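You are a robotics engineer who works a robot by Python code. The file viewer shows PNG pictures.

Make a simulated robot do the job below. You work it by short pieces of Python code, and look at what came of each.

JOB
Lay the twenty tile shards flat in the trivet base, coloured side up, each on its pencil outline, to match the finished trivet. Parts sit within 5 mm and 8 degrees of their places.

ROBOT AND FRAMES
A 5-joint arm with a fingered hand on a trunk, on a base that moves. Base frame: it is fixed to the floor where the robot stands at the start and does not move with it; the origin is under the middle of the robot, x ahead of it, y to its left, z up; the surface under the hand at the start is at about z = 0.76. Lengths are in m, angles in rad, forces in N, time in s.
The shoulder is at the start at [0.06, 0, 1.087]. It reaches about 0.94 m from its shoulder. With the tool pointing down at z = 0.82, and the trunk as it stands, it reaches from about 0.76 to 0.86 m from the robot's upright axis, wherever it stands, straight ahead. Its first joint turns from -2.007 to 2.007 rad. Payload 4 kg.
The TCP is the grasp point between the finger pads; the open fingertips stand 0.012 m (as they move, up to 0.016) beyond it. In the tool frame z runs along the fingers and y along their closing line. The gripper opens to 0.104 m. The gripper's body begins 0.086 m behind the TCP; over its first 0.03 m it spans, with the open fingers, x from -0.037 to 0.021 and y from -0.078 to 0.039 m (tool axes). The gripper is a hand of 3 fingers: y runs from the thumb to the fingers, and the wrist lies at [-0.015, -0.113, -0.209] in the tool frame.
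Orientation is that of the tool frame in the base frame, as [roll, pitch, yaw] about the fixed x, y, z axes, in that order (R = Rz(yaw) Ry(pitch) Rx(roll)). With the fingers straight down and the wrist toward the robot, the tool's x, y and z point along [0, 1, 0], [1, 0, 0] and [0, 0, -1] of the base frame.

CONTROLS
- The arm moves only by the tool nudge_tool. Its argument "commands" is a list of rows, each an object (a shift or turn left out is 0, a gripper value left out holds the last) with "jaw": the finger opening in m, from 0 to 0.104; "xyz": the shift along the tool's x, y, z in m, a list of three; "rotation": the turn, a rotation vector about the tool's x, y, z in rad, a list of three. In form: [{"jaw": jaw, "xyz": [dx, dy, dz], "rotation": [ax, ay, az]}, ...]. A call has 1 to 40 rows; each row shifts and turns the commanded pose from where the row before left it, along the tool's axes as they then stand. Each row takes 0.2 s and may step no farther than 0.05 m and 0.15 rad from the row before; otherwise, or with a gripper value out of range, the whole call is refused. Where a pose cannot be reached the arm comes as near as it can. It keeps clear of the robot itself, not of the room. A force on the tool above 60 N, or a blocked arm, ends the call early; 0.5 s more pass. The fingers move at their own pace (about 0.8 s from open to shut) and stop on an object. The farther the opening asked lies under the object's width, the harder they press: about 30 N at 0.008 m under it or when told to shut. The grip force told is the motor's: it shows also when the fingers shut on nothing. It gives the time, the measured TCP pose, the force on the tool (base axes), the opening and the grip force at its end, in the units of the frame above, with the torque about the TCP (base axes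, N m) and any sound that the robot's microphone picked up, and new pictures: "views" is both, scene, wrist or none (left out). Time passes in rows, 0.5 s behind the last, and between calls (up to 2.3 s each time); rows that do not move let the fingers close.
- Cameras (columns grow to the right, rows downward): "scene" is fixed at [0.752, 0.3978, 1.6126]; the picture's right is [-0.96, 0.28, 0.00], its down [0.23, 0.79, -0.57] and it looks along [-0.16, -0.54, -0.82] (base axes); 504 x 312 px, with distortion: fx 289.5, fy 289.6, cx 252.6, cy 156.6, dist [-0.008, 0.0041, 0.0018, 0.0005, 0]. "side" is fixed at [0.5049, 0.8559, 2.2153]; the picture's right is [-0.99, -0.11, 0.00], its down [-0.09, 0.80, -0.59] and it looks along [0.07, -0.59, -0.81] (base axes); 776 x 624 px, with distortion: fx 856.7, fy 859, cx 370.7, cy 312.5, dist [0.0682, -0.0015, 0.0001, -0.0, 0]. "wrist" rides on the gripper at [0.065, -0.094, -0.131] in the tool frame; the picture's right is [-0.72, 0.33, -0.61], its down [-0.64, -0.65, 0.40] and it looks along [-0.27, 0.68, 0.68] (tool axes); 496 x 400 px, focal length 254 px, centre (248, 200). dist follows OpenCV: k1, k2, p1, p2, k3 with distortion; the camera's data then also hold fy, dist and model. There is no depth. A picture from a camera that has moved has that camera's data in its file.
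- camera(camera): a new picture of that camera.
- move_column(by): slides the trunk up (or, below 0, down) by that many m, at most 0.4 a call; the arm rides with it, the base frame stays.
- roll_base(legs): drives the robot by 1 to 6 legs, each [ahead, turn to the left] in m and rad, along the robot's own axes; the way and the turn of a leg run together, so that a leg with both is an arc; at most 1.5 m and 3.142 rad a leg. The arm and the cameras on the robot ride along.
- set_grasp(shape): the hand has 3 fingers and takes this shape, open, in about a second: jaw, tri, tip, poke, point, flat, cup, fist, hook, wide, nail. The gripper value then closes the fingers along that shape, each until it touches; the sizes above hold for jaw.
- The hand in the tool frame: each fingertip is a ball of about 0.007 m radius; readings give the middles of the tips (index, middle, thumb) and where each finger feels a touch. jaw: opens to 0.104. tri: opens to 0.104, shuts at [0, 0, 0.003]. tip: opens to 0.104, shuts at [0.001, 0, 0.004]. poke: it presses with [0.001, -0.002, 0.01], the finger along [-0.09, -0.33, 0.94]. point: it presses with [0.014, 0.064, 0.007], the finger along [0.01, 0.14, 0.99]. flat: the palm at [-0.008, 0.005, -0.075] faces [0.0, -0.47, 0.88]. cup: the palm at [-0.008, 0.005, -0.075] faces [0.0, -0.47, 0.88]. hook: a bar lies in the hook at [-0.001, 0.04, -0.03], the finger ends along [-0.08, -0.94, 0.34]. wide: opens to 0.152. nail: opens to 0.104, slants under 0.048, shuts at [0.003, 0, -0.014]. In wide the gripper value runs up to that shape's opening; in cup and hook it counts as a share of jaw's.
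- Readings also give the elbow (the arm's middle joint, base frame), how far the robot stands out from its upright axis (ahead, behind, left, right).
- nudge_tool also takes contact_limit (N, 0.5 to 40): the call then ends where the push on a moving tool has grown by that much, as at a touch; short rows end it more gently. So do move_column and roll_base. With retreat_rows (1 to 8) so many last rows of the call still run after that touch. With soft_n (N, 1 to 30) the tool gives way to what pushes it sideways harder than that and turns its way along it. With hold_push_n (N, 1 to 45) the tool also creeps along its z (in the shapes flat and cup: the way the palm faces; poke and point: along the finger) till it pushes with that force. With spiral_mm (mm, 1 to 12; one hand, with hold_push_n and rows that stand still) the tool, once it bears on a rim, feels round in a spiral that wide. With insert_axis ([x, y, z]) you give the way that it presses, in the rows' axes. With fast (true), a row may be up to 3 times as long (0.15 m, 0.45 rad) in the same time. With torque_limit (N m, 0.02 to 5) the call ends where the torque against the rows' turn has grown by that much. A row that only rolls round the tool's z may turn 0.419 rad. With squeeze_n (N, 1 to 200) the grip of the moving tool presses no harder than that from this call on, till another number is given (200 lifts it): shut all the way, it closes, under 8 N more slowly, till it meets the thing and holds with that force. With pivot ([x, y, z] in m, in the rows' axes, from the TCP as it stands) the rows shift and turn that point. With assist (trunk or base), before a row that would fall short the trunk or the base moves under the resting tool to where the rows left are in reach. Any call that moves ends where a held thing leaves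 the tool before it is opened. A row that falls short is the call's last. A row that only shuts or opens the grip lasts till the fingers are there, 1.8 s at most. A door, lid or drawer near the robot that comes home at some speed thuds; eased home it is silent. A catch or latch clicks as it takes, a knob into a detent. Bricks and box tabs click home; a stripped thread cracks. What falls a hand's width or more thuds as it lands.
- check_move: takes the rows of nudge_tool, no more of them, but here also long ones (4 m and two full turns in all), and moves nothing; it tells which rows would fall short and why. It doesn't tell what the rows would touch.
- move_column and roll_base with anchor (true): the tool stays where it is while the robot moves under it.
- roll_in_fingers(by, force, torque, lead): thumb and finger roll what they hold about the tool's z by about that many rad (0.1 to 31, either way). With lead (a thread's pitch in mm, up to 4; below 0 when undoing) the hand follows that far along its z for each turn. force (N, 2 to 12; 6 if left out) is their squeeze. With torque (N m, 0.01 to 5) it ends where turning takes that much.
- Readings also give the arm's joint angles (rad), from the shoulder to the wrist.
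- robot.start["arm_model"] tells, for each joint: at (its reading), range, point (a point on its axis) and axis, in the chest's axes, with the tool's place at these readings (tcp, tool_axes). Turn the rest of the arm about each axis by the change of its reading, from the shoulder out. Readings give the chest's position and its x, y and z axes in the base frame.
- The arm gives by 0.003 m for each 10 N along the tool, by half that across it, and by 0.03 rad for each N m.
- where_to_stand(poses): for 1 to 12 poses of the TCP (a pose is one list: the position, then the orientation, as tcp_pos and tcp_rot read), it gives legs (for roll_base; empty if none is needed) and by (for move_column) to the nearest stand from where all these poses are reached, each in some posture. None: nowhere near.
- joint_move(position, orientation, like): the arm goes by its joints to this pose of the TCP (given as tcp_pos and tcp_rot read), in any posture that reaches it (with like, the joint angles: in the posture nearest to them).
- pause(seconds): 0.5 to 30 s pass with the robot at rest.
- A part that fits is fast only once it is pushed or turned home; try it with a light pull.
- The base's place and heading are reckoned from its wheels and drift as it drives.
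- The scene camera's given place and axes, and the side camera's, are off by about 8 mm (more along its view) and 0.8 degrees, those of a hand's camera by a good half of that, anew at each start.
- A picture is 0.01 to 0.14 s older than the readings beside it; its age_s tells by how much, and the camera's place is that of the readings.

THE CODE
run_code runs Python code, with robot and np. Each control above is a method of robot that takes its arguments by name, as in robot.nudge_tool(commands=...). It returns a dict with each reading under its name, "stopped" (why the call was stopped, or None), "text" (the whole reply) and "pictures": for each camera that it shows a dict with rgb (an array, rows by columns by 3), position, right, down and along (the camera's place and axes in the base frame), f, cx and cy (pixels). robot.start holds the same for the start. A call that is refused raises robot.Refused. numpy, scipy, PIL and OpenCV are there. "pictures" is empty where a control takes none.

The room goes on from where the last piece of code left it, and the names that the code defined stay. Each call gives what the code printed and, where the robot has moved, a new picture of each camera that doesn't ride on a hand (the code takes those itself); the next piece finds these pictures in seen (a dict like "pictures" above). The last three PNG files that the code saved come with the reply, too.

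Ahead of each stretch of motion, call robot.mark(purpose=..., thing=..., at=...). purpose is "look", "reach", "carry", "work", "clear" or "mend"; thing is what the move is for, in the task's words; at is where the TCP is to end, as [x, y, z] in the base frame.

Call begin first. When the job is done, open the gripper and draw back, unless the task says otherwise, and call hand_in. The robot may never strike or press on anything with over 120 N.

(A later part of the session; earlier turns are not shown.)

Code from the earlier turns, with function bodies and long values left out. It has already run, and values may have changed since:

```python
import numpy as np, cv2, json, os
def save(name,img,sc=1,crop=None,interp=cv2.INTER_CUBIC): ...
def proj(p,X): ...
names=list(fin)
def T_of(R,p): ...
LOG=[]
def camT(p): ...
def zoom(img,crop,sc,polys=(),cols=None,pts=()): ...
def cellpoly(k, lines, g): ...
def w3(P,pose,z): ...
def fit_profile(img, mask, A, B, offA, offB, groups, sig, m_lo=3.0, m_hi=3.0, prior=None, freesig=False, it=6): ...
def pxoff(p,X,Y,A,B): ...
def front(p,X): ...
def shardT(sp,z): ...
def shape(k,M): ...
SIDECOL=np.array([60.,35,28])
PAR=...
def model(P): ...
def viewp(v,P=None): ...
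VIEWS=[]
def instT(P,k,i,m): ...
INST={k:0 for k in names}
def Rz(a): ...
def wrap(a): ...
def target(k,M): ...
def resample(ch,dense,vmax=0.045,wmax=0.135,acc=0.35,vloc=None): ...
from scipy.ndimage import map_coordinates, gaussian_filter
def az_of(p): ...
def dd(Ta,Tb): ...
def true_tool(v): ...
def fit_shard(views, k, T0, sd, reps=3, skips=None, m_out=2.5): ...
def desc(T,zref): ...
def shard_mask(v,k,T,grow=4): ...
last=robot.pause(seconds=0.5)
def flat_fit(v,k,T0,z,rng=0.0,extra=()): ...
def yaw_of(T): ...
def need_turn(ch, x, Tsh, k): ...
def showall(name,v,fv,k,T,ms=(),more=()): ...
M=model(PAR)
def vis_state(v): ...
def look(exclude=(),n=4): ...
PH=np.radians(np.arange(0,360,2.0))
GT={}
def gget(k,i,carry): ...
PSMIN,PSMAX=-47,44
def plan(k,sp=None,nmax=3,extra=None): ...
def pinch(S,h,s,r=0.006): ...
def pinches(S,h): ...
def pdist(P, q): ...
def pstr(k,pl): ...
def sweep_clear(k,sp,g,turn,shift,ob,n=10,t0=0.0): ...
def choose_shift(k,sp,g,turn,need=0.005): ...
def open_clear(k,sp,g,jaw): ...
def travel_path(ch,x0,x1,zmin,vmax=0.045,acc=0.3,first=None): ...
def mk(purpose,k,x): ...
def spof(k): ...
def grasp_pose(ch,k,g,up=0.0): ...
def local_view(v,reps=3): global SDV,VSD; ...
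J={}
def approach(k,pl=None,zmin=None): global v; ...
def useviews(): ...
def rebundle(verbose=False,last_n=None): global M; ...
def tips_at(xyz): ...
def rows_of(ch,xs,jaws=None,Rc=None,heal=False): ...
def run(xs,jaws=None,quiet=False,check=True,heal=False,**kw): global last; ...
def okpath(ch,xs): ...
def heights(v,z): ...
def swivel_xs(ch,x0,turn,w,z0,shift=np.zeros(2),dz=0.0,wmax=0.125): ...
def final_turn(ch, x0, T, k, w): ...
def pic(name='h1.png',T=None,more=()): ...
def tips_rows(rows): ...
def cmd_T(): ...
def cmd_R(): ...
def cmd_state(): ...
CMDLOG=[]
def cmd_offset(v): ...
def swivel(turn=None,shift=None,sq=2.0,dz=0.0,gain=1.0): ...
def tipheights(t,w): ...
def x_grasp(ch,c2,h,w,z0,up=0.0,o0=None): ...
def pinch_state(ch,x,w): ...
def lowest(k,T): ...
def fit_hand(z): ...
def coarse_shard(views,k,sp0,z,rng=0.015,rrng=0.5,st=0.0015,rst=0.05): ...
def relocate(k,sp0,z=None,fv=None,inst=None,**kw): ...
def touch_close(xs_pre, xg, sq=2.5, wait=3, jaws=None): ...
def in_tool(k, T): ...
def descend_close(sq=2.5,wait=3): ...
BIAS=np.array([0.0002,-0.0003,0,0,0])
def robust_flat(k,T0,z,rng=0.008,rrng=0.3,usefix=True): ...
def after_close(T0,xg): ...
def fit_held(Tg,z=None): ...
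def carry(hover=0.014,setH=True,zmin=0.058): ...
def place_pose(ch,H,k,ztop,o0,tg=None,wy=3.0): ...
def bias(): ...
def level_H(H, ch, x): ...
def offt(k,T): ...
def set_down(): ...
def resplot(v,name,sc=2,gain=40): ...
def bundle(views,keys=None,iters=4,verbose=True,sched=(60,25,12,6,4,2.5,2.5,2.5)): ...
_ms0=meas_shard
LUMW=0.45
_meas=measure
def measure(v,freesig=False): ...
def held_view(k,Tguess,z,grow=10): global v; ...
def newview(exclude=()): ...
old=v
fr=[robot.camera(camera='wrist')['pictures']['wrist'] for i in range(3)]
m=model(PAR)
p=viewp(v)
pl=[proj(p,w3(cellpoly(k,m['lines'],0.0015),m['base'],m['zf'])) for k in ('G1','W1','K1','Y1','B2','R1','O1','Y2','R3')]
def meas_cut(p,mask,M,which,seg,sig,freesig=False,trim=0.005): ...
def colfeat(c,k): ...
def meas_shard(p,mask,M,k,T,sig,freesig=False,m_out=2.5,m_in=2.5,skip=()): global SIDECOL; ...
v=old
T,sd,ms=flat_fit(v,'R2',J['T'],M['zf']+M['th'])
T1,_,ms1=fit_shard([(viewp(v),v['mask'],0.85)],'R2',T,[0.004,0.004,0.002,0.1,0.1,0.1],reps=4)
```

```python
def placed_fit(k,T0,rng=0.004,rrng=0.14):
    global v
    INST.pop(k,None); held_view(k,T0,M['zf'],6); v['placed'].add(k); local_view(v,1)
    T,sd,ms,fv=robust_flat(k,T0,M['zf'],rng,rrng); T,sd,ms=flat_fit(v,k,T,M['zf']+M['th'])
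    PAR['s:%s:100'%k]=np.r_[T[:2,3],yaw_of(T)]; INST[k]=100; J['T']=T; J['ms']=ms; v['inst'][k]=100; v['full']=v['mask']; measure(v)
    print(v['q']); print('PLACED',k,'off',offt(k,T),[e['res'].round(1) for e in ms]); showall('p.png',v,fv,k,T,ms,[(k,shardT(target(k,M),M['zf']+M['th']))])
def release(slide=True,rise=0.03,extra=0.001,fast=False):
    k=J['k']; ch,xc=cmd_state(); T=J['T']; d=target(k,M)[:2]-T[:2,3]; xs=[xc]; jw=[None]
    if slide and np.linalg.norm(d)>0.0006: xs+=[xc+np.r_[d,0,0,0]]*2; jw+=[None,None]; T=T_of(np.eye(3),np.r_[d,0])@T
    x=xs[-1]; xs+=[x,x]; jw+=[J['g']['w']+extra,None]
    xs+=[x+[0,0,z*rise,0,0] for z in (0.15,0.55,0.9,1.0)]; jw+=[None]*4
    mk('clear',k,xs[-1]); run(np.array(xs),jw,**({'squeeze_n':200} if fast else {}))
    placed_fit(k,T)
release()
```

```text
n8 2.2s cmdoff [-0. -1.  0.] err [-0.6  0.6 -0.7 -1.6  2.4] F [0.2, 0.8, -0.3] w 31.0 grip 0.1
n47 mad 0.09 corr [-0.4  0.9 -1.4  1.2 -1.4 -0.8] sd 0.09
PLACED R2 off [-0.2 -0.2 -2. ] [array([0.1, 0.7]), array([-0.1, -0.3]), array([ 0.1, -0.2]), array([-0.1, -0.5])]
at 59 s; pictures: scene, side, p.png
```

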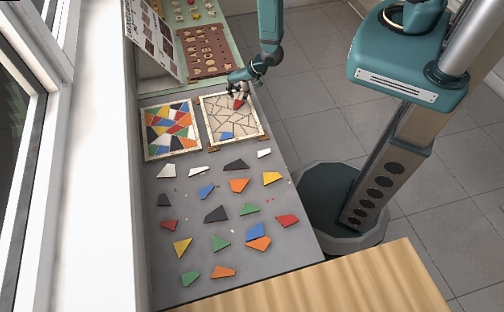

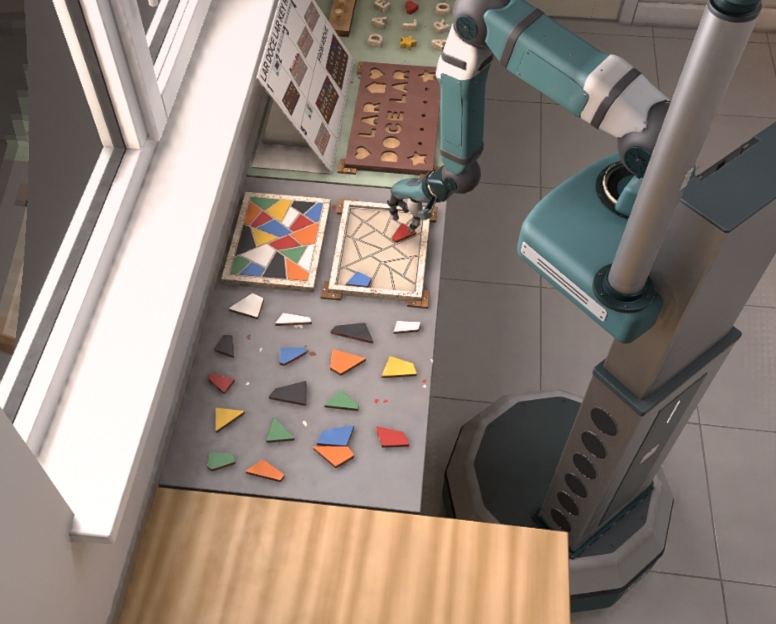

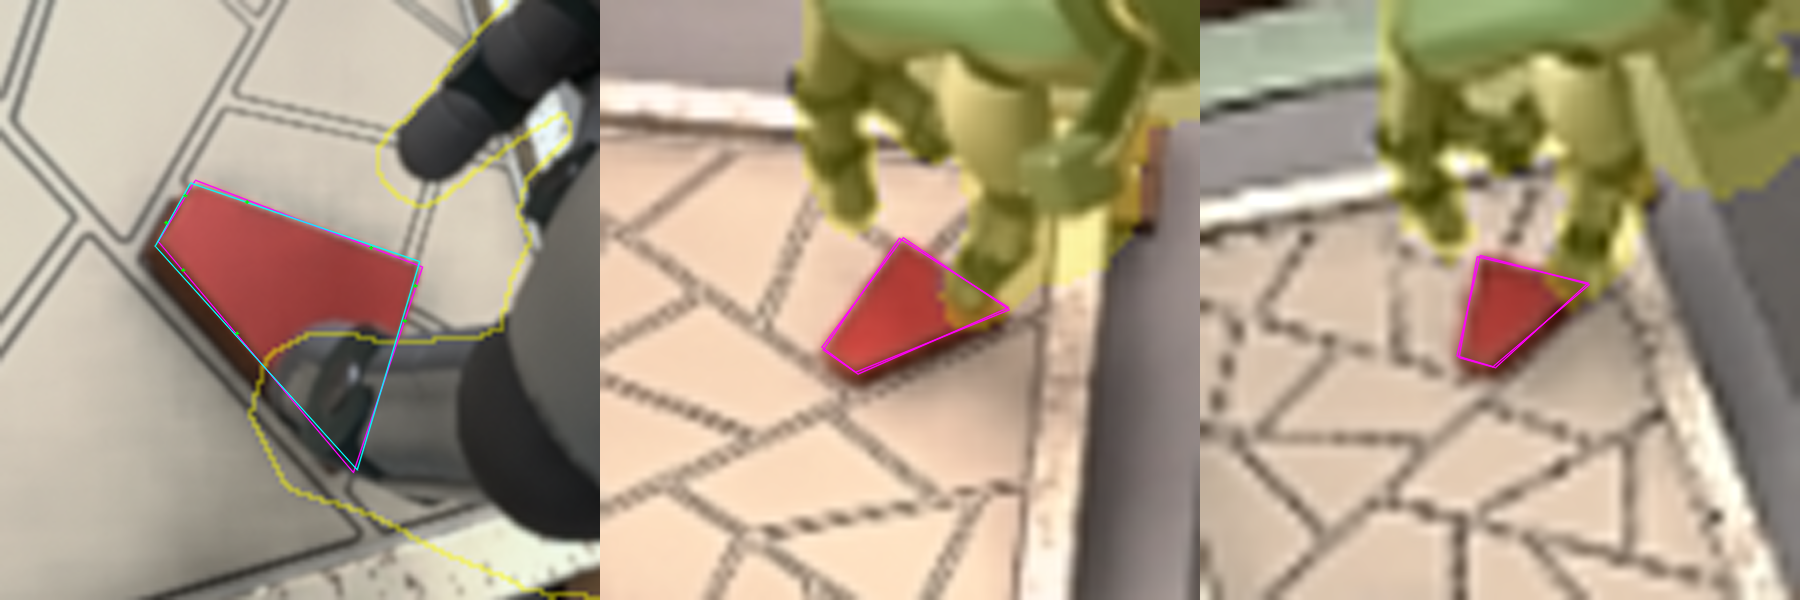

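```python
def ftips(r):
    ft=np.array(r['fingertips']); w=r['gripper_width']; d=w+np.interp(w,[0.065,0.098],[0.0145,0.019])+(0.0015 if r['gripper_force']>1 else 0)
    mid=0.3*(-0.001)+0.35*(ft[0,1]+ft[2,1])
    return np.array([[0,mid+d/2,np.interp(w,[0.06,0.1],[0.004,0.003])],ft[1],[0,mid-d/2,np.interp(w,[0.06,0.1],[0.0029,0.002])]])
def gcost(g,carry=True):
    c=g['rob']+max(0,g['rob']-18)*(1.5 if carry else 0.7)+max(0,g['w']-0.06)*700+(8 if carry else 4)*g['nv']
    return c+(abs(g['off'])*1500+max(0,abs(g['off'])-0.003)*2000 if carry else max(0,abs(g['off'])-0.005)*500)
ALLP={k:[pinches(shape(k,M),h) for h in PH[:90]] for k in names}
def regt():
    for k in names: GT[k]={c:[min(gs,key=lambda g:gcost(g,c)) for gs in ALLP[k]] for c in (True,False)}
regt()
def approach(k,pl=None,zmin=None,purpose='reach'):
    global v
    pl=plan(k)[0] if pl is None else pl; st=pl[1][0]; g=gget(k,st['i'],st['final']); print(k,pstr(k,pl))
    jaw=g['w']+0.005; sp=spof(k); print('finger room %.1f'%(open_clear(k,sp,g,jaw)*1e3),'sweep',choose_shift(k,sp,g,np.radians(st['b']-st['a'])))
    ch,x0=cmd_state(); xg=grasp_pose(ch,k,g)+BIAS; x1=xg+[0,0,0.012,0,0]
    xs=travel_path(ch,x0,x1,M['zt']+0.052 if zmin is None else zmin)
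    mk(purpose,k,xg); run(xs,[None]+[jaw]*(len(xs)-1),heal=True,squeeze_n=200)
    J.clear(); J.update(k=k,pl=pl,st=st,g=g,jaw=jaw); v=newview(); print(v['q'],'cmd-seen',(cmd_offset(v)*1e3).round(1))
def descend_close(sq=2.5,wait=3):
    k,g=J['k'],J['g']; ch,x0=cmd_state(); b=bias() if len(v['ms'])>=14 else BIAS; xg=grasp_pose(ch,k,g)+np.r_[b[:3],0,0]
    xm=np.r_[xg[:2],x0[2]-0.004,xg[3:]]
    touch_close([x0,xm,(xm+xg)/2],xg,sq,wait); after_close(instT(PAR,k,INST[k],M),xg)
BIAS=np.array([0.0003,-0.0008,0.0003,0,0])
for k in names:
    if INST[k]<100: print(k,pstr(k,plan(k)[0]))
approach('Y2'); descend_close(); fv=pic('a.png')
```

```text
G1    40 [psi   1>-39 ob  2/17 w 51 off -3.9 V] [psi  35> -3 ob 15/15 w 27 off -0.0] [['rim'], ['B1']]
W1    22 [psi -23>-18 ob 20/20 w 49 off -0.0] [['K1'], ['K3']]
K1    59 [psi  12>-36 ob 11/16 w 76 off 6.8 V] [psi  38> 29 ob 14/14 w 33 off 0.2] [['rim'], ['Y1']]
Y1    79 [psi -46> 42 ob 19/21 w 45 off -6.3 V] [psi -38> 29 ob 17/18 w 52 off 0.9 V] [['K1'], ['B2', 'R3']]
B2    64 [psi   5>-31 ob  2/16 w 81 off -3.9 V V] [psi  33>-31 ob  8/ 8 w 37 off -4.9] [psi  35>-27 ob  3/ 3 w 53 off 0.2] [['R1'], ['R3']]
R1    46 [psi -36> 44 ob 16/16 w 49 off -4.3] [psi -46> -8 ob 16/16 w 25 off -0.1] [['O1'], ['B2']]
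O1    14 [psi  38> 14 ob 12/12 w 26 off 0.2] [['rim'], ['R1']]
G2    74 [psi  18>-38 ob 13/17 w 48 off 15.1 V] [psi  26>-43 ob 18/20 w 39 off -0.2 V] [['rim'], ['R1', 'Y2']]
Y2    41 [psi -38> 34 ob  8/16 w 65 off -3.5 V] [psi -36>  7 ob 14/14 w 37 off 0.2] [['G2'], ['W2']]
W2    40 [psi  28>-36 ob  5/19 w 62 off -2.5 V V] [psi  32> 13 ob  7/ 7 w 23 off 0.0] [['Y2'], ['R2']]
K2    40 [psi -38> 30 ob 13/19 w 46 off 10.6 V] [psi -36> 14 ob 10/10 w 43 off 0.0] [['Y2', 'rim'], ['B3']]
B3    47 [psi  -3> 37 ob  1/17 w 54 off -5.9 V] [psi -35> 21 ob 16/16 w 29 off -0.1] [['K2'], ['rim']]
O2    42 [psi -47> 37 ob 15/17 w 60 off -8.0 V] [psi -39>-33 ob  8/ 8 w 48 off -0.2] [['R2'], ['W3', 'rim']]
R3    30 [psi  -9>-37 ob  4/ 4 w 48 off -4.8] [psi  27>-39 ob  8/ 8 w 33 off -0.2] [['B2'], ['G3']]
G3    52 [psi -34> 38 ob  3/16 w 52 off 4.3 V] [psi -24> 13 ob  8/16 w 52 off -1.0 V] [['W1', 'R3', 'K3'], ['W3']]
W3    39 [psi -12> 40 ob 14/18 w 67 off -4.5 V] [psi -38> 13 ob  8/ 8 w 21 off 0.2] [['G3'], ['rim']]
O3    19 [psi   5> 14 ob 16/16 w 47 off 0.6] [['K3'], ['rim']]
K3    49 [psi   2>-38 ob 13/16 w 75 off 2.8 V] [psi  40> 14 ob 14/14 w 39 off -0.0] [['B1', 'W1'], ['O3']]
Y2    41 [psi -38> 34 ob  8/16 w 65 off -3.5 V] [psi -36>  7 ob 14/14 w 37 off 0.2] [['G2'], ['W2']]
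finger room 26.1 sweep (array([0., 0.]), np.float64(0.026272535490845184))
  n10 2.4s cmdoff [-0. -0.  0.] err [-0.5 -1.5 -1.   1.7 -1.7] F [-0.3, -0.6, -0.5] w 70.0 grip 0.1
n70 mad 0.20 corr [ 0.7 -0.7 -0.9 -1.1  2.2 -0.2] sd 0.07 cmd-seen [ 0.8 -0.8  0.7 -0.2 -0.8]
  n10 2.7s cmdoff [ 0.  0. -0.] err [ 0.2  0.5  1.  -1.3  3.7] F [-0.4, 1.0, 1.4] w 62.6 grip 2.6
   >> mean force: [-0.04, 0.44, 1.27]
   >> touch: [[-0.0021, 0.0336, 0.006], -, [-0.001, -0.0366, 0.0073]]
   >> a touch in row 7; it went on from row 8
n66 mad 0.19 corr [-0.9  0.7 -0.2 -0.6  1.4 -0.1] sd 0.09 cmd-plan [-0.6 -0.4 -1.7 -0.5  1.2] cmd-seen [ 0.5 -1.3  0.4 -0.2 -0.4] balls [6.8 8. ]
was xy [553.3 -70.2] top 8.0 yaw -67.2 tilt(0.0,-0.0)
now xy [553.3 -70.2] top 8.0 yaw -67.3 tilt(-0.0,-0.0) [array([-0.1,  0.1]), array([ 0., -0.]), array([0., 0.])] slant [9. 2.] off -3.6 w 65.0 V
at 65 s; pictures: scene, side, a.png
```

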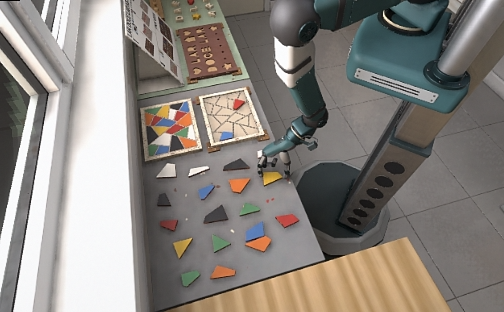

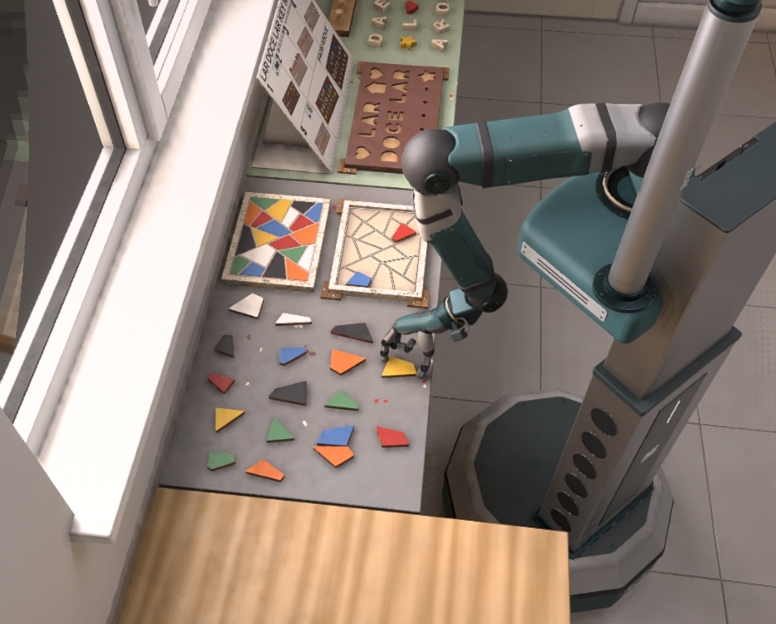

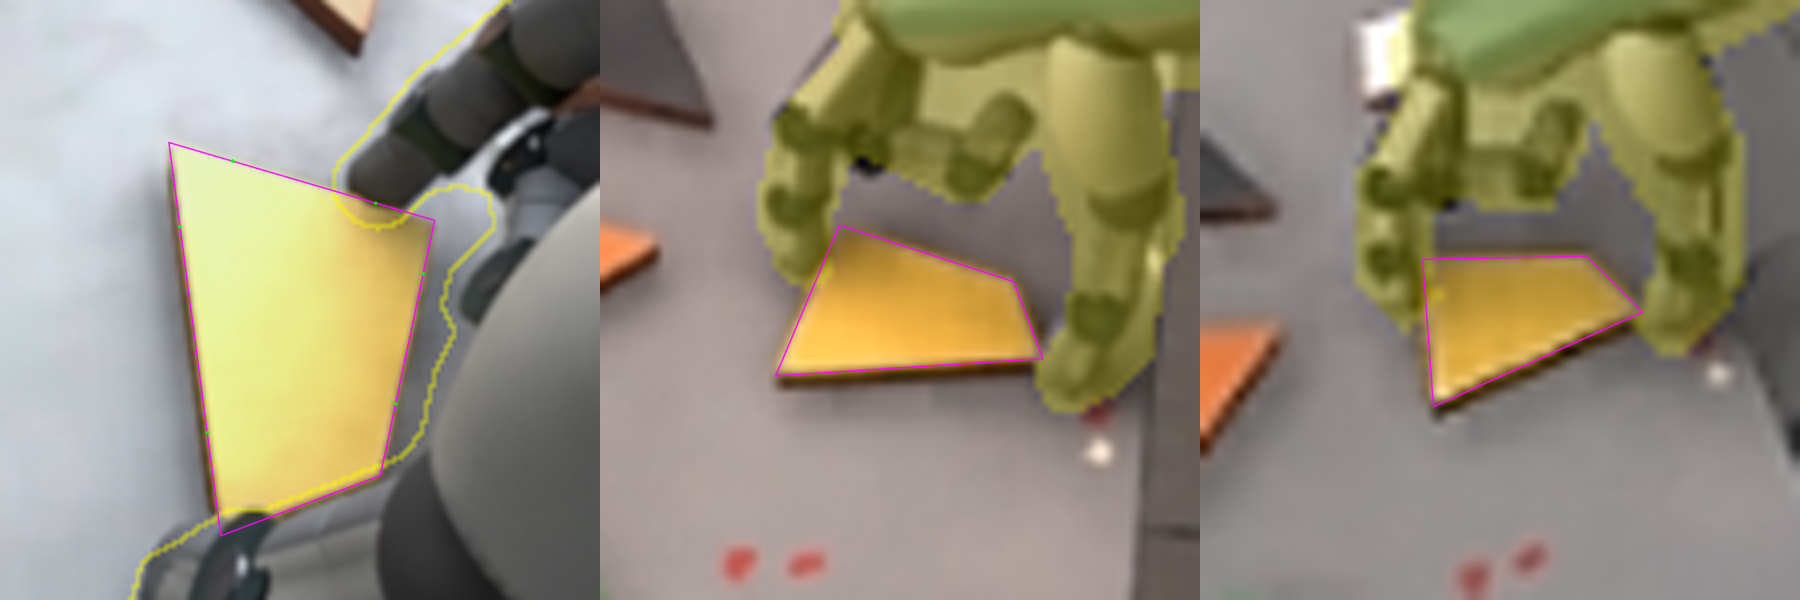

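```python
def tipheights(t,w):
    a=np.interp(w,[0.033,0.065],[0.008,0.0063]); b=np.interp(w,[0.033,0.065],[0.0055,0.0048]); s=abs(np.sin(t))
    return max(0.0066,0.0062*np.cos(t)+0.0042*s)+0.0005,max(0.0076,a*np.cos(t)+b*s)+0.0005
swivel(sq=2.5); fv=pic('a.png')
```

```text
turn 72.0 shift [0. 0.] psi end 34
  n14 3.3s cmdoff [ 1.  0. -0.] err [-0.2  0.   1.   1.1 -0.8] F [1.1, -0.7, 1.3] w 47.1 grip 1.9
   >> touch: [[0.0011, 0.0249, 0.0046], -, [0.0018, -0.03, 0.0052]]
n25 mad 0.21 corr [0.2 2.1 0.6 4.6 0.5 0.7] sd 0.23 balls [6.7 7.2] cmd-seen [-0.7  2.3  1.1 -0.8  8.5]
expect xy [547.5 -62.8] top 8.0 yaw 4.7 tilt(0.0,-0.0)
free   xy [540.4 -64. ] top 7.4 yaw -19.1 tilt(-0.2,0.0) [array([ 0., -0.]), array([-0.,  0.]), array([ 0., -0.])]
flat   xy [539.4 -63.9] top 8.0 yaw -19.2 tilt(0.0,0.0) [array([-0.2, -0.3]), array([-0., -0.]), array([-0. , -0.1])] slant [-16.  20.] off -9.7 w 51.4
still needs 68.6
at 68 s; pictures: scene, side, a.png
```

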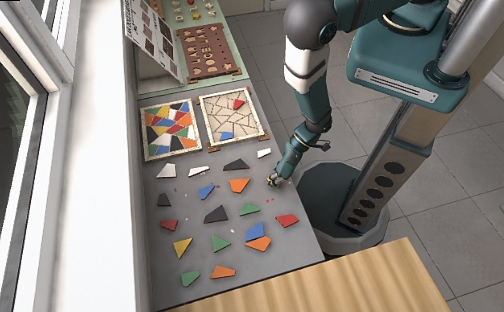

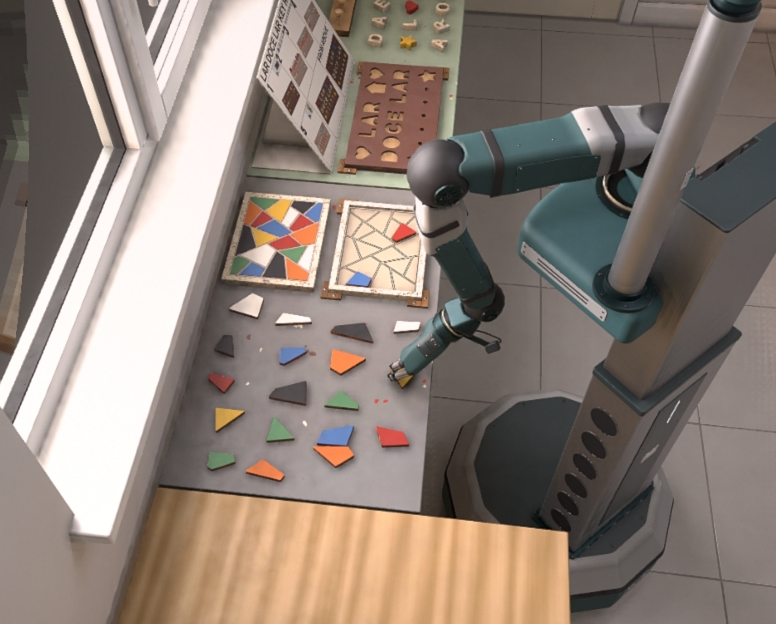

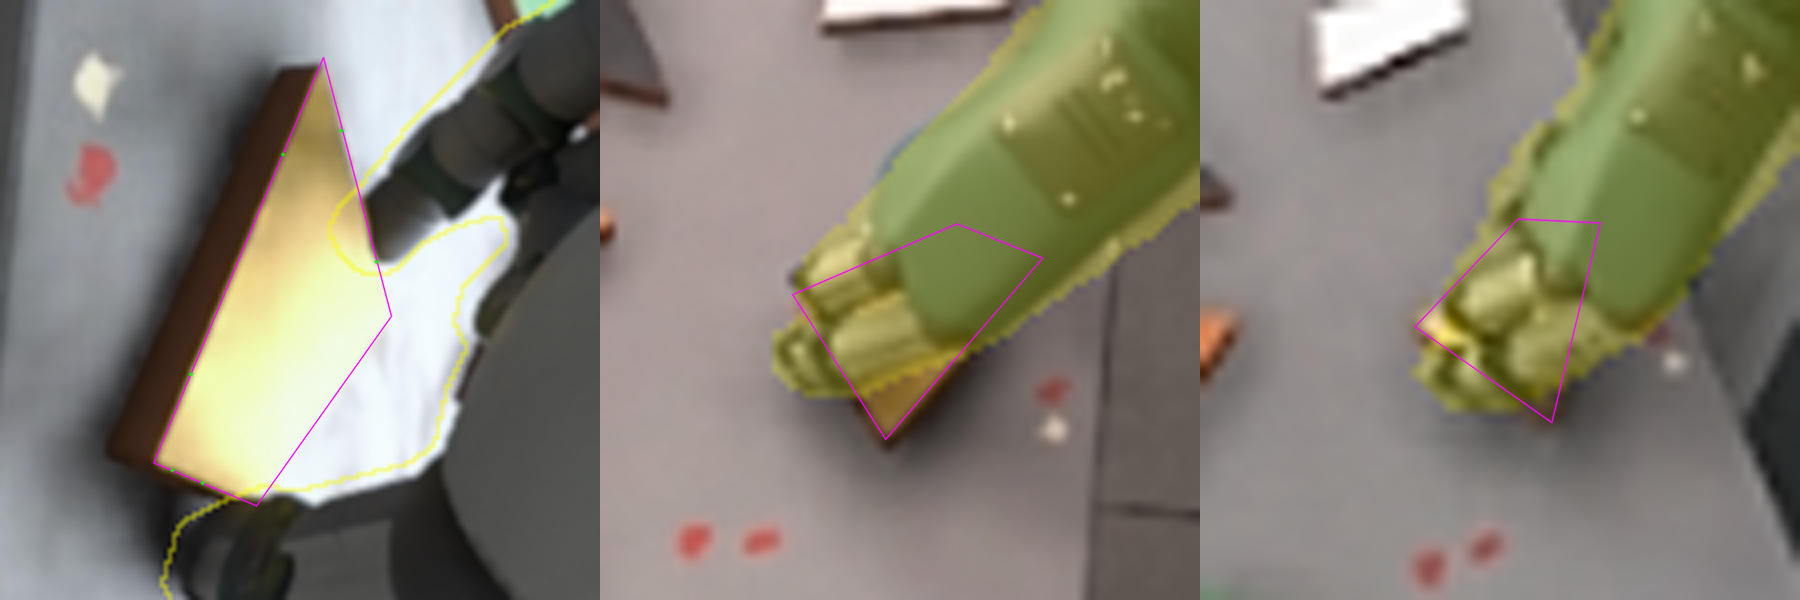

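```python
def gcost(g,carry=True):
    c=g['rob']+max(0,g['rob']-18)*(1.5 if carry else 0.7)+max(0,g['w']-0.06)*700+(10 if carry else 4)*g['nv']+max(0,0.005-g['corner'])*1500*(g['nv']==0)
    return c+(abs(g['off'])*1500+max(0,abs(g['off'])-0.003)*2000 if carry else max(0,abs(g['off'])-0.006)*400)
BAD=dict(rob=89,w=0.03,nv=0,corner=0.01,off=0,ob=np.array([1.5,1.5]),vert=(False,False),mid=np.zeros(2),s=0,h=0)
def regt():
    for k in names: GT[k]={(c,vf):[min([g for g in gs if (g['nv']>0)==vf]+[BAD],key=lambda g:gcost(g,c)) for gs in ALLP[k]] for c in (True,False) for vf in (False,True)}
regt()
def gget(k,i,carry):
    g=dict(GT[k][(carry,i>=180)][i%90]); g['h']=PH[i%180]; return g
def tcv(psi,final):
    if final: return np.maximum(0,psi-12)*0.6+np.maximum(0,-psi-28)*0.4+99*((psi>32)|(psi<-44))
    return np.maximum(0,np.abs(psi)-38)*0.6+99*((psi>PSMAX)|(psi<PSMIN))
def plan(k,sp=None,extra=None,force_n=None):
    sp=spof(k) if sp is None else sp; tg=target(k,M)
    azp=np.degrees(az_of(sp)); rest=np.degrees(wrap(tg[2]-sp[2]-az_of(tg)+az_of(sp))); th0=np.degrees(sp[2])
    G={c:[gget(k,i,c) for i in range(360)] for c in (True,False)}
    gc={c:np.array([gcost(g,c) for g in G[c]]) for c in G}; sl={c:np.array([0.5*min(1,2*g['nv'])+max(0,g['rob']-12)*0.012 for g in G[c]]) for c in G}
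    ph=np.tile(np.degrees(PH),2); w=lambda a:(a+180)%360-180
    def stroke(a,b,final):
        p0=w(ph+th0+a-azp); p1=p0+(b-a); c=gc[final]*(1 if final else 0.4)+sl[final]*abs(b-a)+tcv(p0,False)+tcv(p1,final)+0.04*abs(b-a)
        if extra is not None and final: c=c+extra
        i=int(c.argmin()); return c[i],dict(i=i,a=a,b=b,p0=p0[i],p1=p1[i],final=final)
    out=[]
    for rs in (rest,rest-360*np.sign(rest)):
        if abs(rs)>230: continue
        grid_=[m for m in np.arange(-232,233,4.0) if min(0,rs)-30<=m<=max(0,rs)+30]
        best={m:(lambda c,s:(c,[s]))(*stroke(0,m,False)) for m in grid_ if abs(m)<=92}
        c,s=stroke(0,rs,True); out.append((c,[s]))
        for n in (2,3,4):
            o=[(lambda c,s:(best[m][0]+c+15,best[m][1]+[s]))(*stroke(m,rs,True)) for m in best if abs(rs-m)<=90]
            if o: out.append(min(o,key=lambda t:t[0]))
            if n<4:
                nb={}
                for m2 in grid_:
                    o=[(lambda c,s:(best[m][0]+c+15,best[m][1]+[s]))(*stroke(m,m2,False)) for m in best if abs(m2-m)<=90]
                    if o: nb[m2]=min(o,key=lambda t:t[0])
                best=nb
    if force_n: out=[o for o in out if len(o[1])==force_n]
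    return sorted(out,key=lambda t:t[0])
def newinst(k,T):
    i=1
    while 's:%s:%d'%(k,i) in PAR: i+=1
    PAR['s:%s:%d'%(k,i)]=np.r_[T[:2,3],yaw_of(T)]; INST[k]=i
newinst('Y2',J['T'])
for k in names:
    if INST[k]<100:
        ps=plan(k)
        for pl in ps[:2]:
            if pl[0]<ps[0][0]+12: print(k,pstr(k,pl))
```

```text
G1    46 [psi -13>-45 ob 12/12 w 49 off -2.2] [psi  43> -3 ob 15/15 w 27 off -0.0] [['rim'], ['B1']]
G1    55 [psi  43>-35 ob 19/19 w 36 off 5.5] [['K1', 'rim'], ['B1']]
W1    23 [psi -23>-18 ob 20/20 w 49 off -0.0] [['K1'], ['K3']]
K1    77 [psi  42> -6 ob 36/36 w 44 off -2.6] [psi  38> 29 ob 14/14 w 33 off 0.2] [['rim'], ['Y1']]
K1    87 [psi  42>-15 ob 36/36 w 44 off -2.1] [['rim'], ['W1']]
Y1   133 [psi -36> 16 ob 28/28 w 41 off -5.3] [psi -36> 44 ob 25/25 w 38 off 5.9] [psi -44>-21 ob 13/17 w 58 off 0.4 V] [['K1', 'R1', 'O1'], ['W1', 'R3']]
Y1   144 [psi -36> 44 ob 28/28 w 41 off -5.3] [psi -44> 31 ob 15/18 w 51 off 2.1 V] [['K1'], ['B2', 'R3']]
B2    76 [psi -21>-45 ob 30/30 w 59 off 5.8] [psi  43>-37 ob 11/11 w 37 off -5.9] [psi  33>-25 ob  4/ 4 w 53 off 2.2] [['R1'], ['R3']]
R1    56 [psi -36> 44 ob 16/16 w 49 off -1.3] [psi -46> -8 ob 16/16 w 25 off -0.1] [['O1'], ['B2']]
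O1    15 [psi  38> 14 ob 12/12 w 26 off 0.2] [['rim'], ['R1']]
G2   100 [psi  42>-38 ob 26/26 w 32 off 5.9] [psi  12>-33 ob 27/27 w 36 off 0.4] [['rim'], ['R1', 'Y2']]
G2   107 [psi  18>  6 ob 13/17 w 48 off 15.1 V] [psi  38>-46 ob 21/21 w 32 off 5.8] [psi  42> 13 ob 20/20 w 54 off -2.1] [['rim'], ['Y2']]
Y2    54 [psi -37>-17 ob 13/16 w 47 off 8.2 V] [psi -41>  7 ob 14/14 w 37 off 0.2] [['G2'], ['W2']]
W2    50 [psi   2>-46 ob 18/18 w 50 off 5.9] [psi  44>  9 ob 13/13 w 23 off 0.0] [['Y2'], ['R2']]
K2    62 [psi -14> 42 ob 24/24 w 36 off 5.8] [psi -46> 16 ob 12/12 w 43 off -0.4] [['Y2', 'rim'], ['B3']]
B3    62 [psi  11> 43 ob 21/21 w 52 off -3.3] [psi -43> 21 ob 16/16 w 29 off -0.1] [['K2'], ['rim']]
O2    61 [psi -37> 39 ob 26/26 w 55 off -5.5] [psi -45>-31 ob 10/10 w 48 off -0.2] [['R2'], ['W3', 'rim']]
R3    34 [psi  -9>-33 ob  4/ 4 w 48 off -5.8] [psi  31>-39 ob  8/ 8 w 33 off -0.2] [['B2'], ['G3']]
G3   115 [psi  -8> 44 ob 31/31 w 41 off 5.7] [psi -44> 13 ob  8/16 w 52 off -1.0 V] [['W1', 'R3', 'K3'], ['W3']]
G3   125 [psi  -4> 36 ob 28/28 w 41 off 5.7] [psi -28> 40 ob 37/37 w 47 off -5.5] [psi  12> 13 ob  8/16 w 52 off -1.0 V] [['W1', 'R3', 'K3'], ['W3']]
W3    62 [psi  -2> 42 ob 31/31 w 63 off -4.4] [psi -46> 13 ob  8/ 8 w 21 off 0.2] [['G3'], ['rim']]
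O3    21 [psi   5> 14 ob 16/16 w 47 off 0.1] [['K3'], ['rim']]
K3    68 [psi  28>-12 ob 38/38 w 56 off 0.2] [psi  40> 14 ob 14/14 w 39 off -0.0] [['B1', 'W1'], ['O3']]
at 68 s; pictures: none, as the robot has not moved
```

```python
def contacts(S,g,r=0.006):
    d=np.array([np.cos(g['h']),np.sin(g['h'])]); out=[]
    for sg,o in zip((1,-1),g['ob']):
        b=g['mid']+sg*d*(g['w']/2+r); E=np.roll(S,-1,0)-S; t=np.clip(((b-S)*E).sum(1)/(E*E).sum(1),0,1); C=S+t[:,None]*E; i=np.linalg.norm(C-b,axis=1).argmin(); out.append((b,C[i],i))
    return out
def skewed(k,g,dh):
    # the same pinch with its line turned by dh about the tip that will stay put
    S=shape(k,M); cs=contacts(S,g); best=None
    for j in (0,1):
        h=g['h']+dh; q=pinch(S,h,cs[j][0]@[-np.sin(h),np.cos(h)])
        if q is not None and (best is None or abs(q['ob'][j])<best[0]): best=(abs(q['ob'][j]),q)
    q=best[1]; q['rob']=np.degrees(np.abs(q['ob']).max()); q['nv']=sum(q['vert']); q['wb']=g['w']; return q
def jaw_for(k,g,clear=0.0035):
    S=shape(k,M); d=np.array([np.cos(g['h']),np.sin(g['h'])])
    for jaw in np.arange(g['w']+0.004,0.1,0.001):
        if min(pdist(S,g['mid']+sg*d*(jaw/2+0.0075))-0.006 for sg in (1,-1))>=clear: break
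    return jaw
def gdesc(g): return 'slant %s w %.0f off %.1f corner %.1f%s'%(np.degrees(g['ob']).round(0),g['w']*1e3,g['off']*1e3,g['corner']*1e3,' V'*sum(g['vert']))
def regrip(k,g,st,purpose='reach'):
    # open, rise over the shard, swing back, stop just above the new pinch
    global v
    jaw=jaw_for(k,g); ch,x0=cmd_state(); xg=grasp_pose(ch,k,g)+BIAS; x1=xg+[0,0,0.012,0,0]; wnow=last['gripper_width']
    print('regrip',gdesc(g),'jaw %.0f'%(jaw*1e3),'psi %.0f'%np.degrees(wrap(g['h']+spof(k)[2]-az_of(spof(k)))),'room %.1f'%(open_clear(k,spof(k),g,jaw)*1e3))
    c0,h0=pinch_state(ch,x0,wnow); c1,h1=pinch_state(ch,x1,g['w']); dense=[]; o=x0[3:]
    for t in np.linspace(0,1,21):
        x=x_grasp(ch,c0[:2]*(1-t)+c1[:2]*t,h0+wrap(h1-h0)*t,g['w'],M['zt'],0.012+0.003*np.sin(np.pi*t),o); o=x[3:]; dense.append(x)
    dense=np.array(dense); t=np.linspace(0,1,21)[:,None]; xa=np.r_[x0[:2],dense[0][2],x0[3:]]; dense=dense+(1-t)*(xa-dense[0])+t*(x1-dense[-1])
    xs=resample(ch,dense,vmax=0.02,wmax=0.14,acc=0.5); xs=np.r_[[x0,x0,x0*0.45+xa*0.55],[xs[0]*0.7+xs[1]*0.3],xs[1:]]
    mk(purpose,k,xg); run(xs,[None,wnow+0.011,None,None]+[jaw]+[None]*(len(xs)-5),heal=True,squeeze_n=200)
    J.clear(); J.update(k=k,st=st,g=g,jaw=jaw); v=newview([k]); T0=instT(PAR,k,INST[k],M); T,sd,ms,fv=robust_flat(k,T0,M['zt'],0.005,0.14)
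    print(v['q'],'cmd-seen',(cmd_offset(v)*1e3).round(1),'shard moved',((np.r_[T[:2,3],yaw_of(T)]-spof(k))*[1e3,1e3,57.3]).round(1),[e['res'].round(1) for e in ms]); PAR['s:%s:%d'%(k,INST[k])]=np.r_[T[:2,3],yaw_of(T)]
pl=plan('Y2')[0]; stf=pl[1][-1]; gf=gget('Y2',stf['i'],True); sp=spof('Y2')
psb=np.degrees(wrap(gf['h']+sp[2]-az_of(sp))); print(gdesc(gf),psb)
g=skewed('Y2',gf,np.radians(-45-psb)); print(gdesc(g))
regrip('Y2',g,dict(a=0,b=55,final=True))
descend_close(); fv=pic('a.png')
```

```text
slant [ 12. -14.] w 37 off 0.2 corner 21.0 -61.497986483687626
slant [-34.  -9.] w 43 off 6.5 corner 4.8
regrip slant [-34.  -9.] w 43 off 6.5 corner 4.8 jaw 49 psi -45 room 38.3
  n17 4.5s cmdoff [ 1. -1.  0.] err [-0.8  0.6 -0.1 -0.8  3.4] F [0.6, -0.2, -0.2] w 49.9 grip 0.1
n68 mad 0.16 corr [ 0.  -0.6 -0.9  1.   0.6 -0.9] sd 0.11 cmd-seen [ 0.7 -1.9  0.2  0.5 -3.8] shard moved [-0.7  0.2 -0.2] [array([-0. ,  0.1]), array([0.1, 0. ]), array([0.1, 0.1])]
  n10 3.2s cmdoff [ 0.  0. -0.] err [1.1 0.7 1.6 3.5 4.9] F [0.5, -0.3, 1.5] w 40.9 grip 2.5
   >> mean force: [0.64, -0.27, 1.6]
   >> touch: [[-0.0002, 0.0254, 0.008], -, [-0.0008, -0.0214, 0.0039]]
   >> a touch in row 6; it went on from row 7
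n70 mad 0.19 corr [-2.2  0.7  0.6  1.   1.5 -0.1] sd 0.10 cmd-plan [-0.3  0.2 -0.6  0.1  0.5] cmd-seen [-0.4 -1.6  0.6 -0.5 -3.5] balls [7.  8.8]
was xy [538.7 -63.6] top 8.0 yaw -19.4 tilt(0.0,-0.0)
now xy [541.1 -64.7] top 8.0 yaw -17.6 tilt(-0.0,0.0) [array([-0. ,  0.1]), array([0.1, 0. ]), array([-0. ,  0.2])] slant [-32.  -6.] off 7.1 w 43.0
at 76 s; pictures: scene, side, a.png
```

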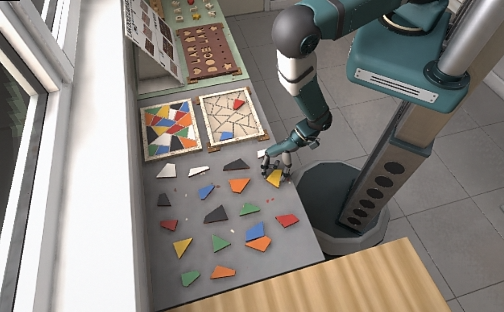

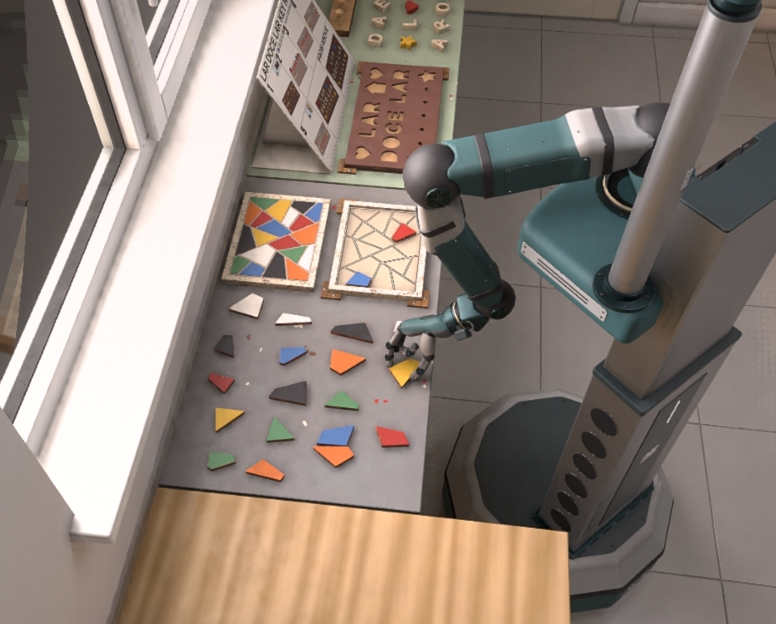

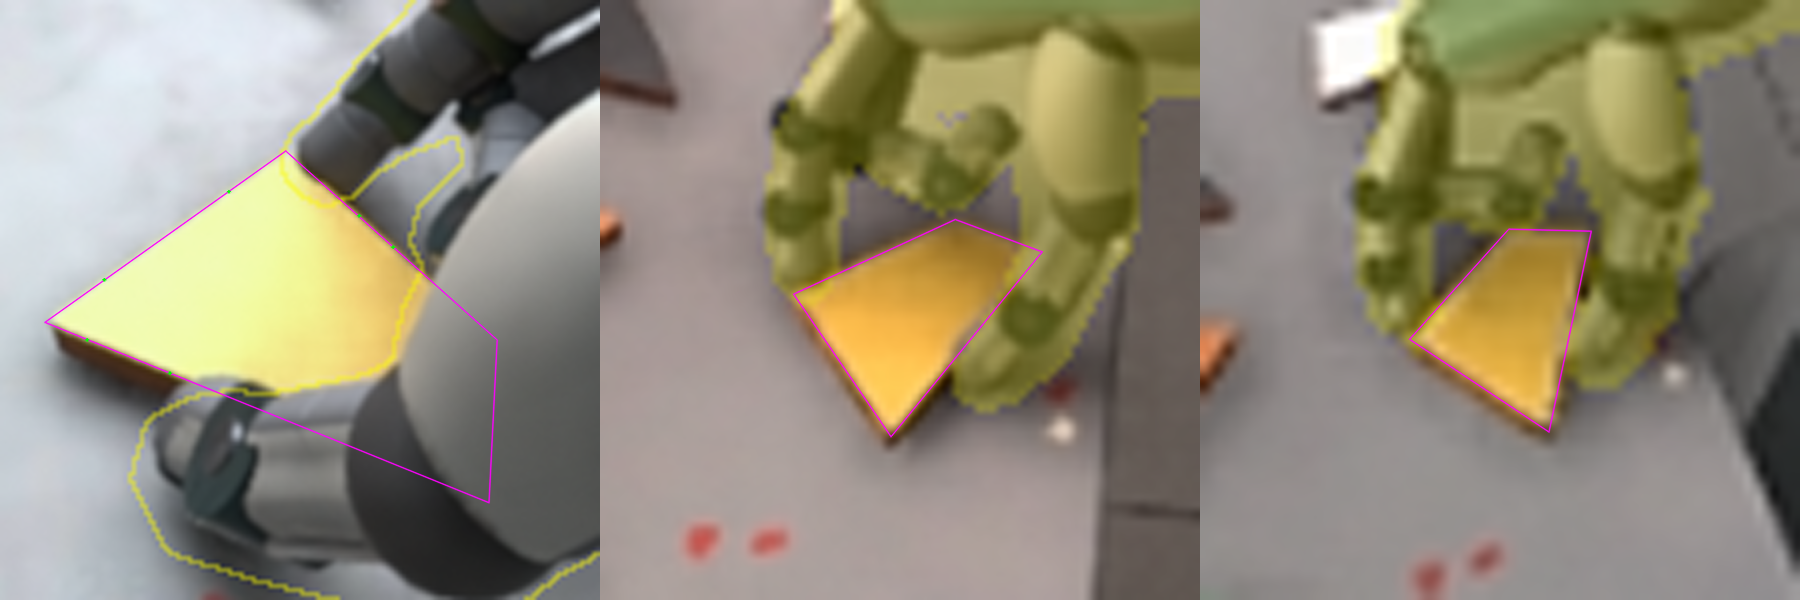

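```python
def swivel(turn=None,shift=None,sq=2.5,dz=0.0,extra=0.0,rrng=0.3):
    k,g,st=J['k'],J['g'],J['st']; ch,x0=vis_state(v); xc=cmd_state()[1]; T=J['T']; sp=np.r_[T[:2,3],yaw_of(T)]; auto=turn is None and st['final']; w=g.get('wb',g['w'])
    if turn is None:
        turn=np.radians(st['b']-st['a'])
        if st['final']: d=need_turn(ch,x0,T,k); turn=turn+wrap(d-turn)
    if shift is None:
        shift,cl=choose_shift(k,sp,g,turn+extra); print('sweep room %.1f'%(cl*1e3))
    c0,h0=pinch_state(ch,x0,w)
    if auto:
        for i in range(3):
            x=x_grasp(ch,c0[:2]+shift,h0+np.clip(turn,np.radians(-47)-wrap(h0-az_of(c0[:2]+shift)),np.radians(44)-wrap(h0-az_of(c0[:2]+shift))),w,M['zt']); Ts=T_of(Rz(turn),c0+np.r_[shift,0]-Rz(turn)@c0)@T; turn+=need_turn(ch,x,Ts,k)
        turn-=extra
    ps=np.degrees(wrap(h0+turn-az_of(c0[:2]+shift))); turn+=np.radians(np.clip(ps,PSMIN,PSMAX)-ps)
    print('turn %.1f'%np.degrees(turn),'shift',shift.round(3),'psi end %.0f'%np.degrees(wrap(h0+turn-az_of(c0[:2]+shift))))
    cc,hc=pinch_state(ch,xc,w)
    xs=swivel_xs(ch,xc,turn+wrap(h0-hc),w,M['zt'],shift,dz+0.0004); mk('work',k,xs[-1]); run(xs,squeeze_n=sq,heal=True)
    Tg=T_of(Rz(turn),c0+np.r_[shift,0]-Rz(turn)@c0)@T; Tg[:3,:3]=Rz(extra)@Tg[:3,:3]; held_view(k,Tg,M['zt'],14)
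    print(v['q'],'balls',heights(v,M['zt']),'cmd-seen',(cmd_offset(v)*1e3).round(1))
    J['Tg']=Tg; fit_held(Tg,rrng=rrng); J['need']=np.degrees(need_turn(ch,vis_state(v)[1],J['T'],k)); print('still needs %.1f'%J['need'])
    if st['final']: J['st']=dict(st,a=0,b=J['need'])
def fit_held(Tg,z=None,rrng=0.3):
    k=J['k']; z=M['zt'] if z is None else z
    T,sd,ms2,fv=robust_flat(k,Tg,z,0.008 if rrng<=0.3 else 0.014,rrng)
    T1,sd,ms=fit_shard([(viewp(v),v['mask'],0.85)],k,T,[0.004,0.004,0.002,0.1,0.1,0.1],reps=4)
    print('expect',desc(Tg,z)); print('free  ',desc(T1,z),[e['res'].round(1) for e in ms]); print('flat  ',desc(T,z),[e['res'].round(1) for e in ms2],in_tool(k,T)); J['T']=T; J['Tfree']=T1; J['ms']=ms2
swivel(extra=np.radians(13)); fv=pic('a.png')
```

```text
sweep room 23.0
turn 53.7 shift [0. 0.] psi end 8
  n11 2.7s cmdoff [-0. -0.  0.] err [-0.1  0.2  0.6 -2.1  1.5] F [-0.1, -0.3, 0.2] w 40.0 grip 3.1
   >> touch: [[0.0015, 0.021, 0.0036], -, [0.0006, -0.0207, 0.0045]]
n41 mad 0.15 corr [ 0.4  0.9 -0.1  1.9  2.3  1. ] sd 0.11 balls [6.8 8.5] cmd-seen [1.1 0.8 0.6 2.  0.2]
expect xy [546.5 -66.1] top 8.0 yaw 49.0 tilt(-0.0,-0.0)
free   xy [545.3 -66.1] top 7.5 yaw 38.8 tilt(-0.3,0.5) [array([-0.,  0.]), array([ 0., -0.]), array([-0.,  0.])]
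flat   xy [544.8 -66. ] top 8.0 yaw 38.9 tilt(-0.0,0.0) [array([-0.1,  0.1]), array([ 0.1, -0.1]), array([ 0., -0.])] slant [-28.  -3.] off 4.8 w 41.1
still needs 9.7
at 78 s; pictures: scene, side, a.png
```

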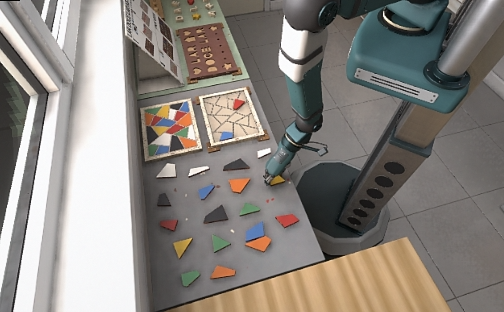

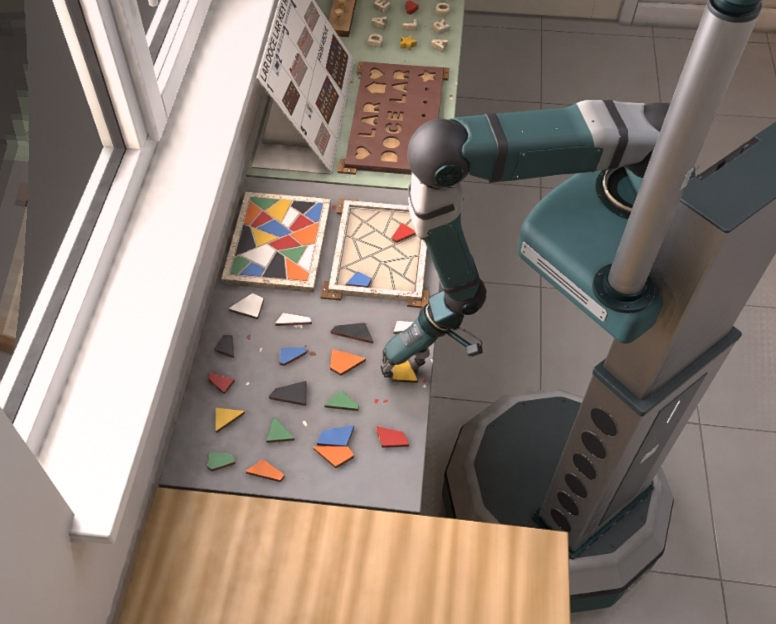

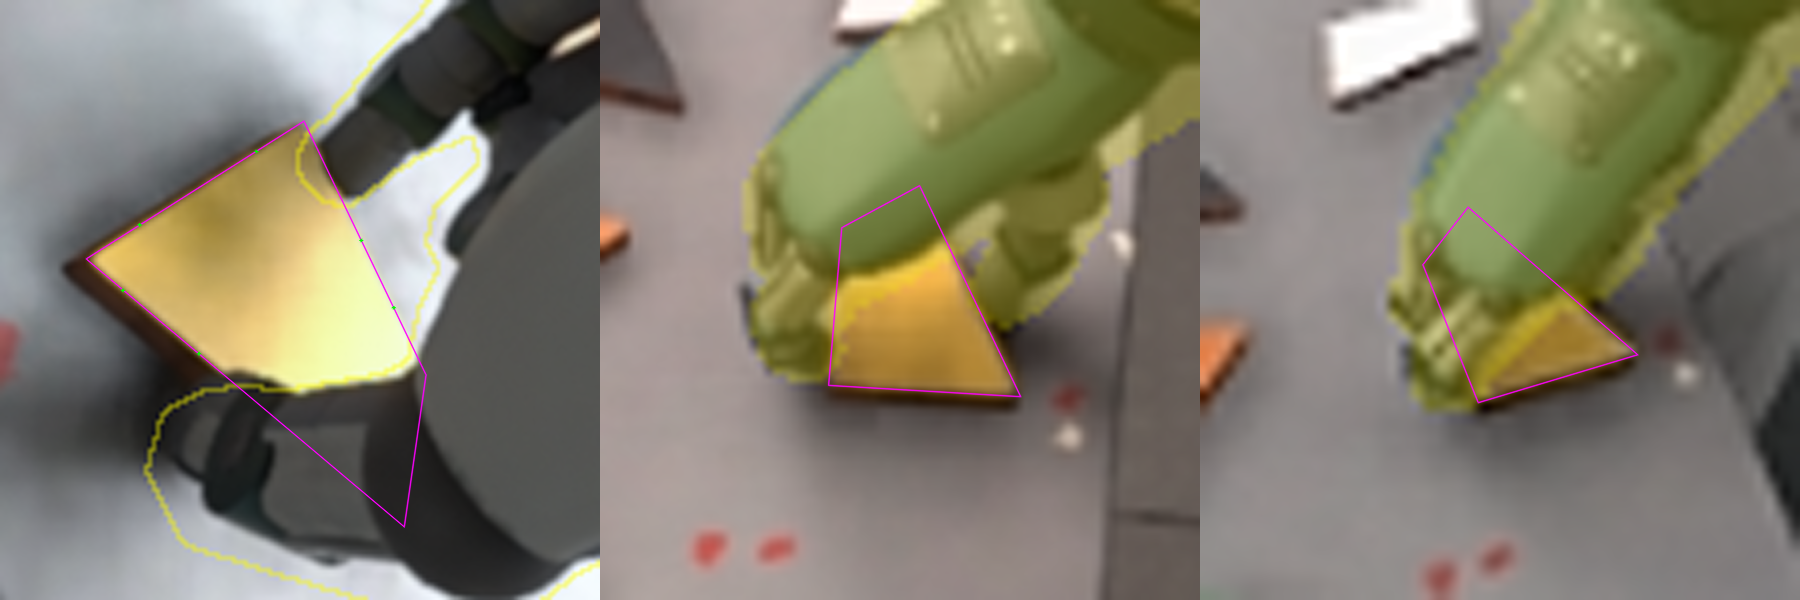

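```python
def test_lift(dz=0.004):
    k=J['k']; J['H']=np.linalg.inv(true_tool(v))@J['T']; ch,x0=cmd_state(); mk('carry',k,x0+[0,0,dz,0,0])
    run(np.array([x0,x0+[0,0,0.4*dz,0,0],x0+[0,0,dz,0,0]]))
    held_view(k,true_tool(v)@J['H'],M['zt']); fit_hand(M['zt']); print(in_tool(k,J['T']))
swivel()
test_lift(); fv=pic('a.png')
```

```text
sweep room 22.8
turn 10.0 shift [0. 0.] psi end 18
  n4 1.2s cmdoff [ 0. -0.  0.] err [-0.3 -0.1  1.   2.6  4.1] F [0.3, -0.1, 1.3] w 38.6 grip 3.0
   >> touch: [[0.0027, 0.0222, 0.0037], -, [0.0, -0.0214, 0.005]]
n37 mad 0.18 corr [-0.1  1.   0.5  1.6 -0.4  1.5] sd 0.16 balls [7.4 9.4] cmd-seen [ 0.4  1.   0.6 -1.6  2.6]
expect xy [545.4 -65.8] top 8.0 yaw 48.9 tilt(-0.0,0.0)
free   xy [547.5 -65.8] top 6.8 yaw 51.6 tilt(-0.6,-0.5) [array([-0.,  0.]), array([ 0., -0.]), array([-0.,  0.])]
flat   xy [546.3 -65.8] top 8.0 yaw 51.4 tilt(0.0,0.0) [array([-0.,  0.]), array([ 0.1, -0.1]), array([-0.1, -0. ])] slant [-26.   0.] off 5.0 w 40.6
still needs -2.5
  n2 0.8s cmdoff [ 0. -0.  0.] err [ 0.6  0.2 -0.4  2.3  3.7] F [0.6, 0.2, 0.5] w 35.1 grip 2.4
   >> touch: [[0.0029, 0.0189, 0.0077], -, [0.0009, -0.0221, 0.0094]]
rigid xy [546.2 -65.7] top 11.5 yaw 51.3 tilt(0.1,-0.0)
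fit   xy [546.6 -64.3] top 11.6 yaw 52.8 tilt(-0.3,1.4) [array([ 0.1, -0. ]), array([ 0.1, -0.3])] low 2.9
off target [-84.9 388.8  52.8]
slant [-24.   2.] off 4.1 w 40.0
at 80 s; pictures: scene, side, a.png
```

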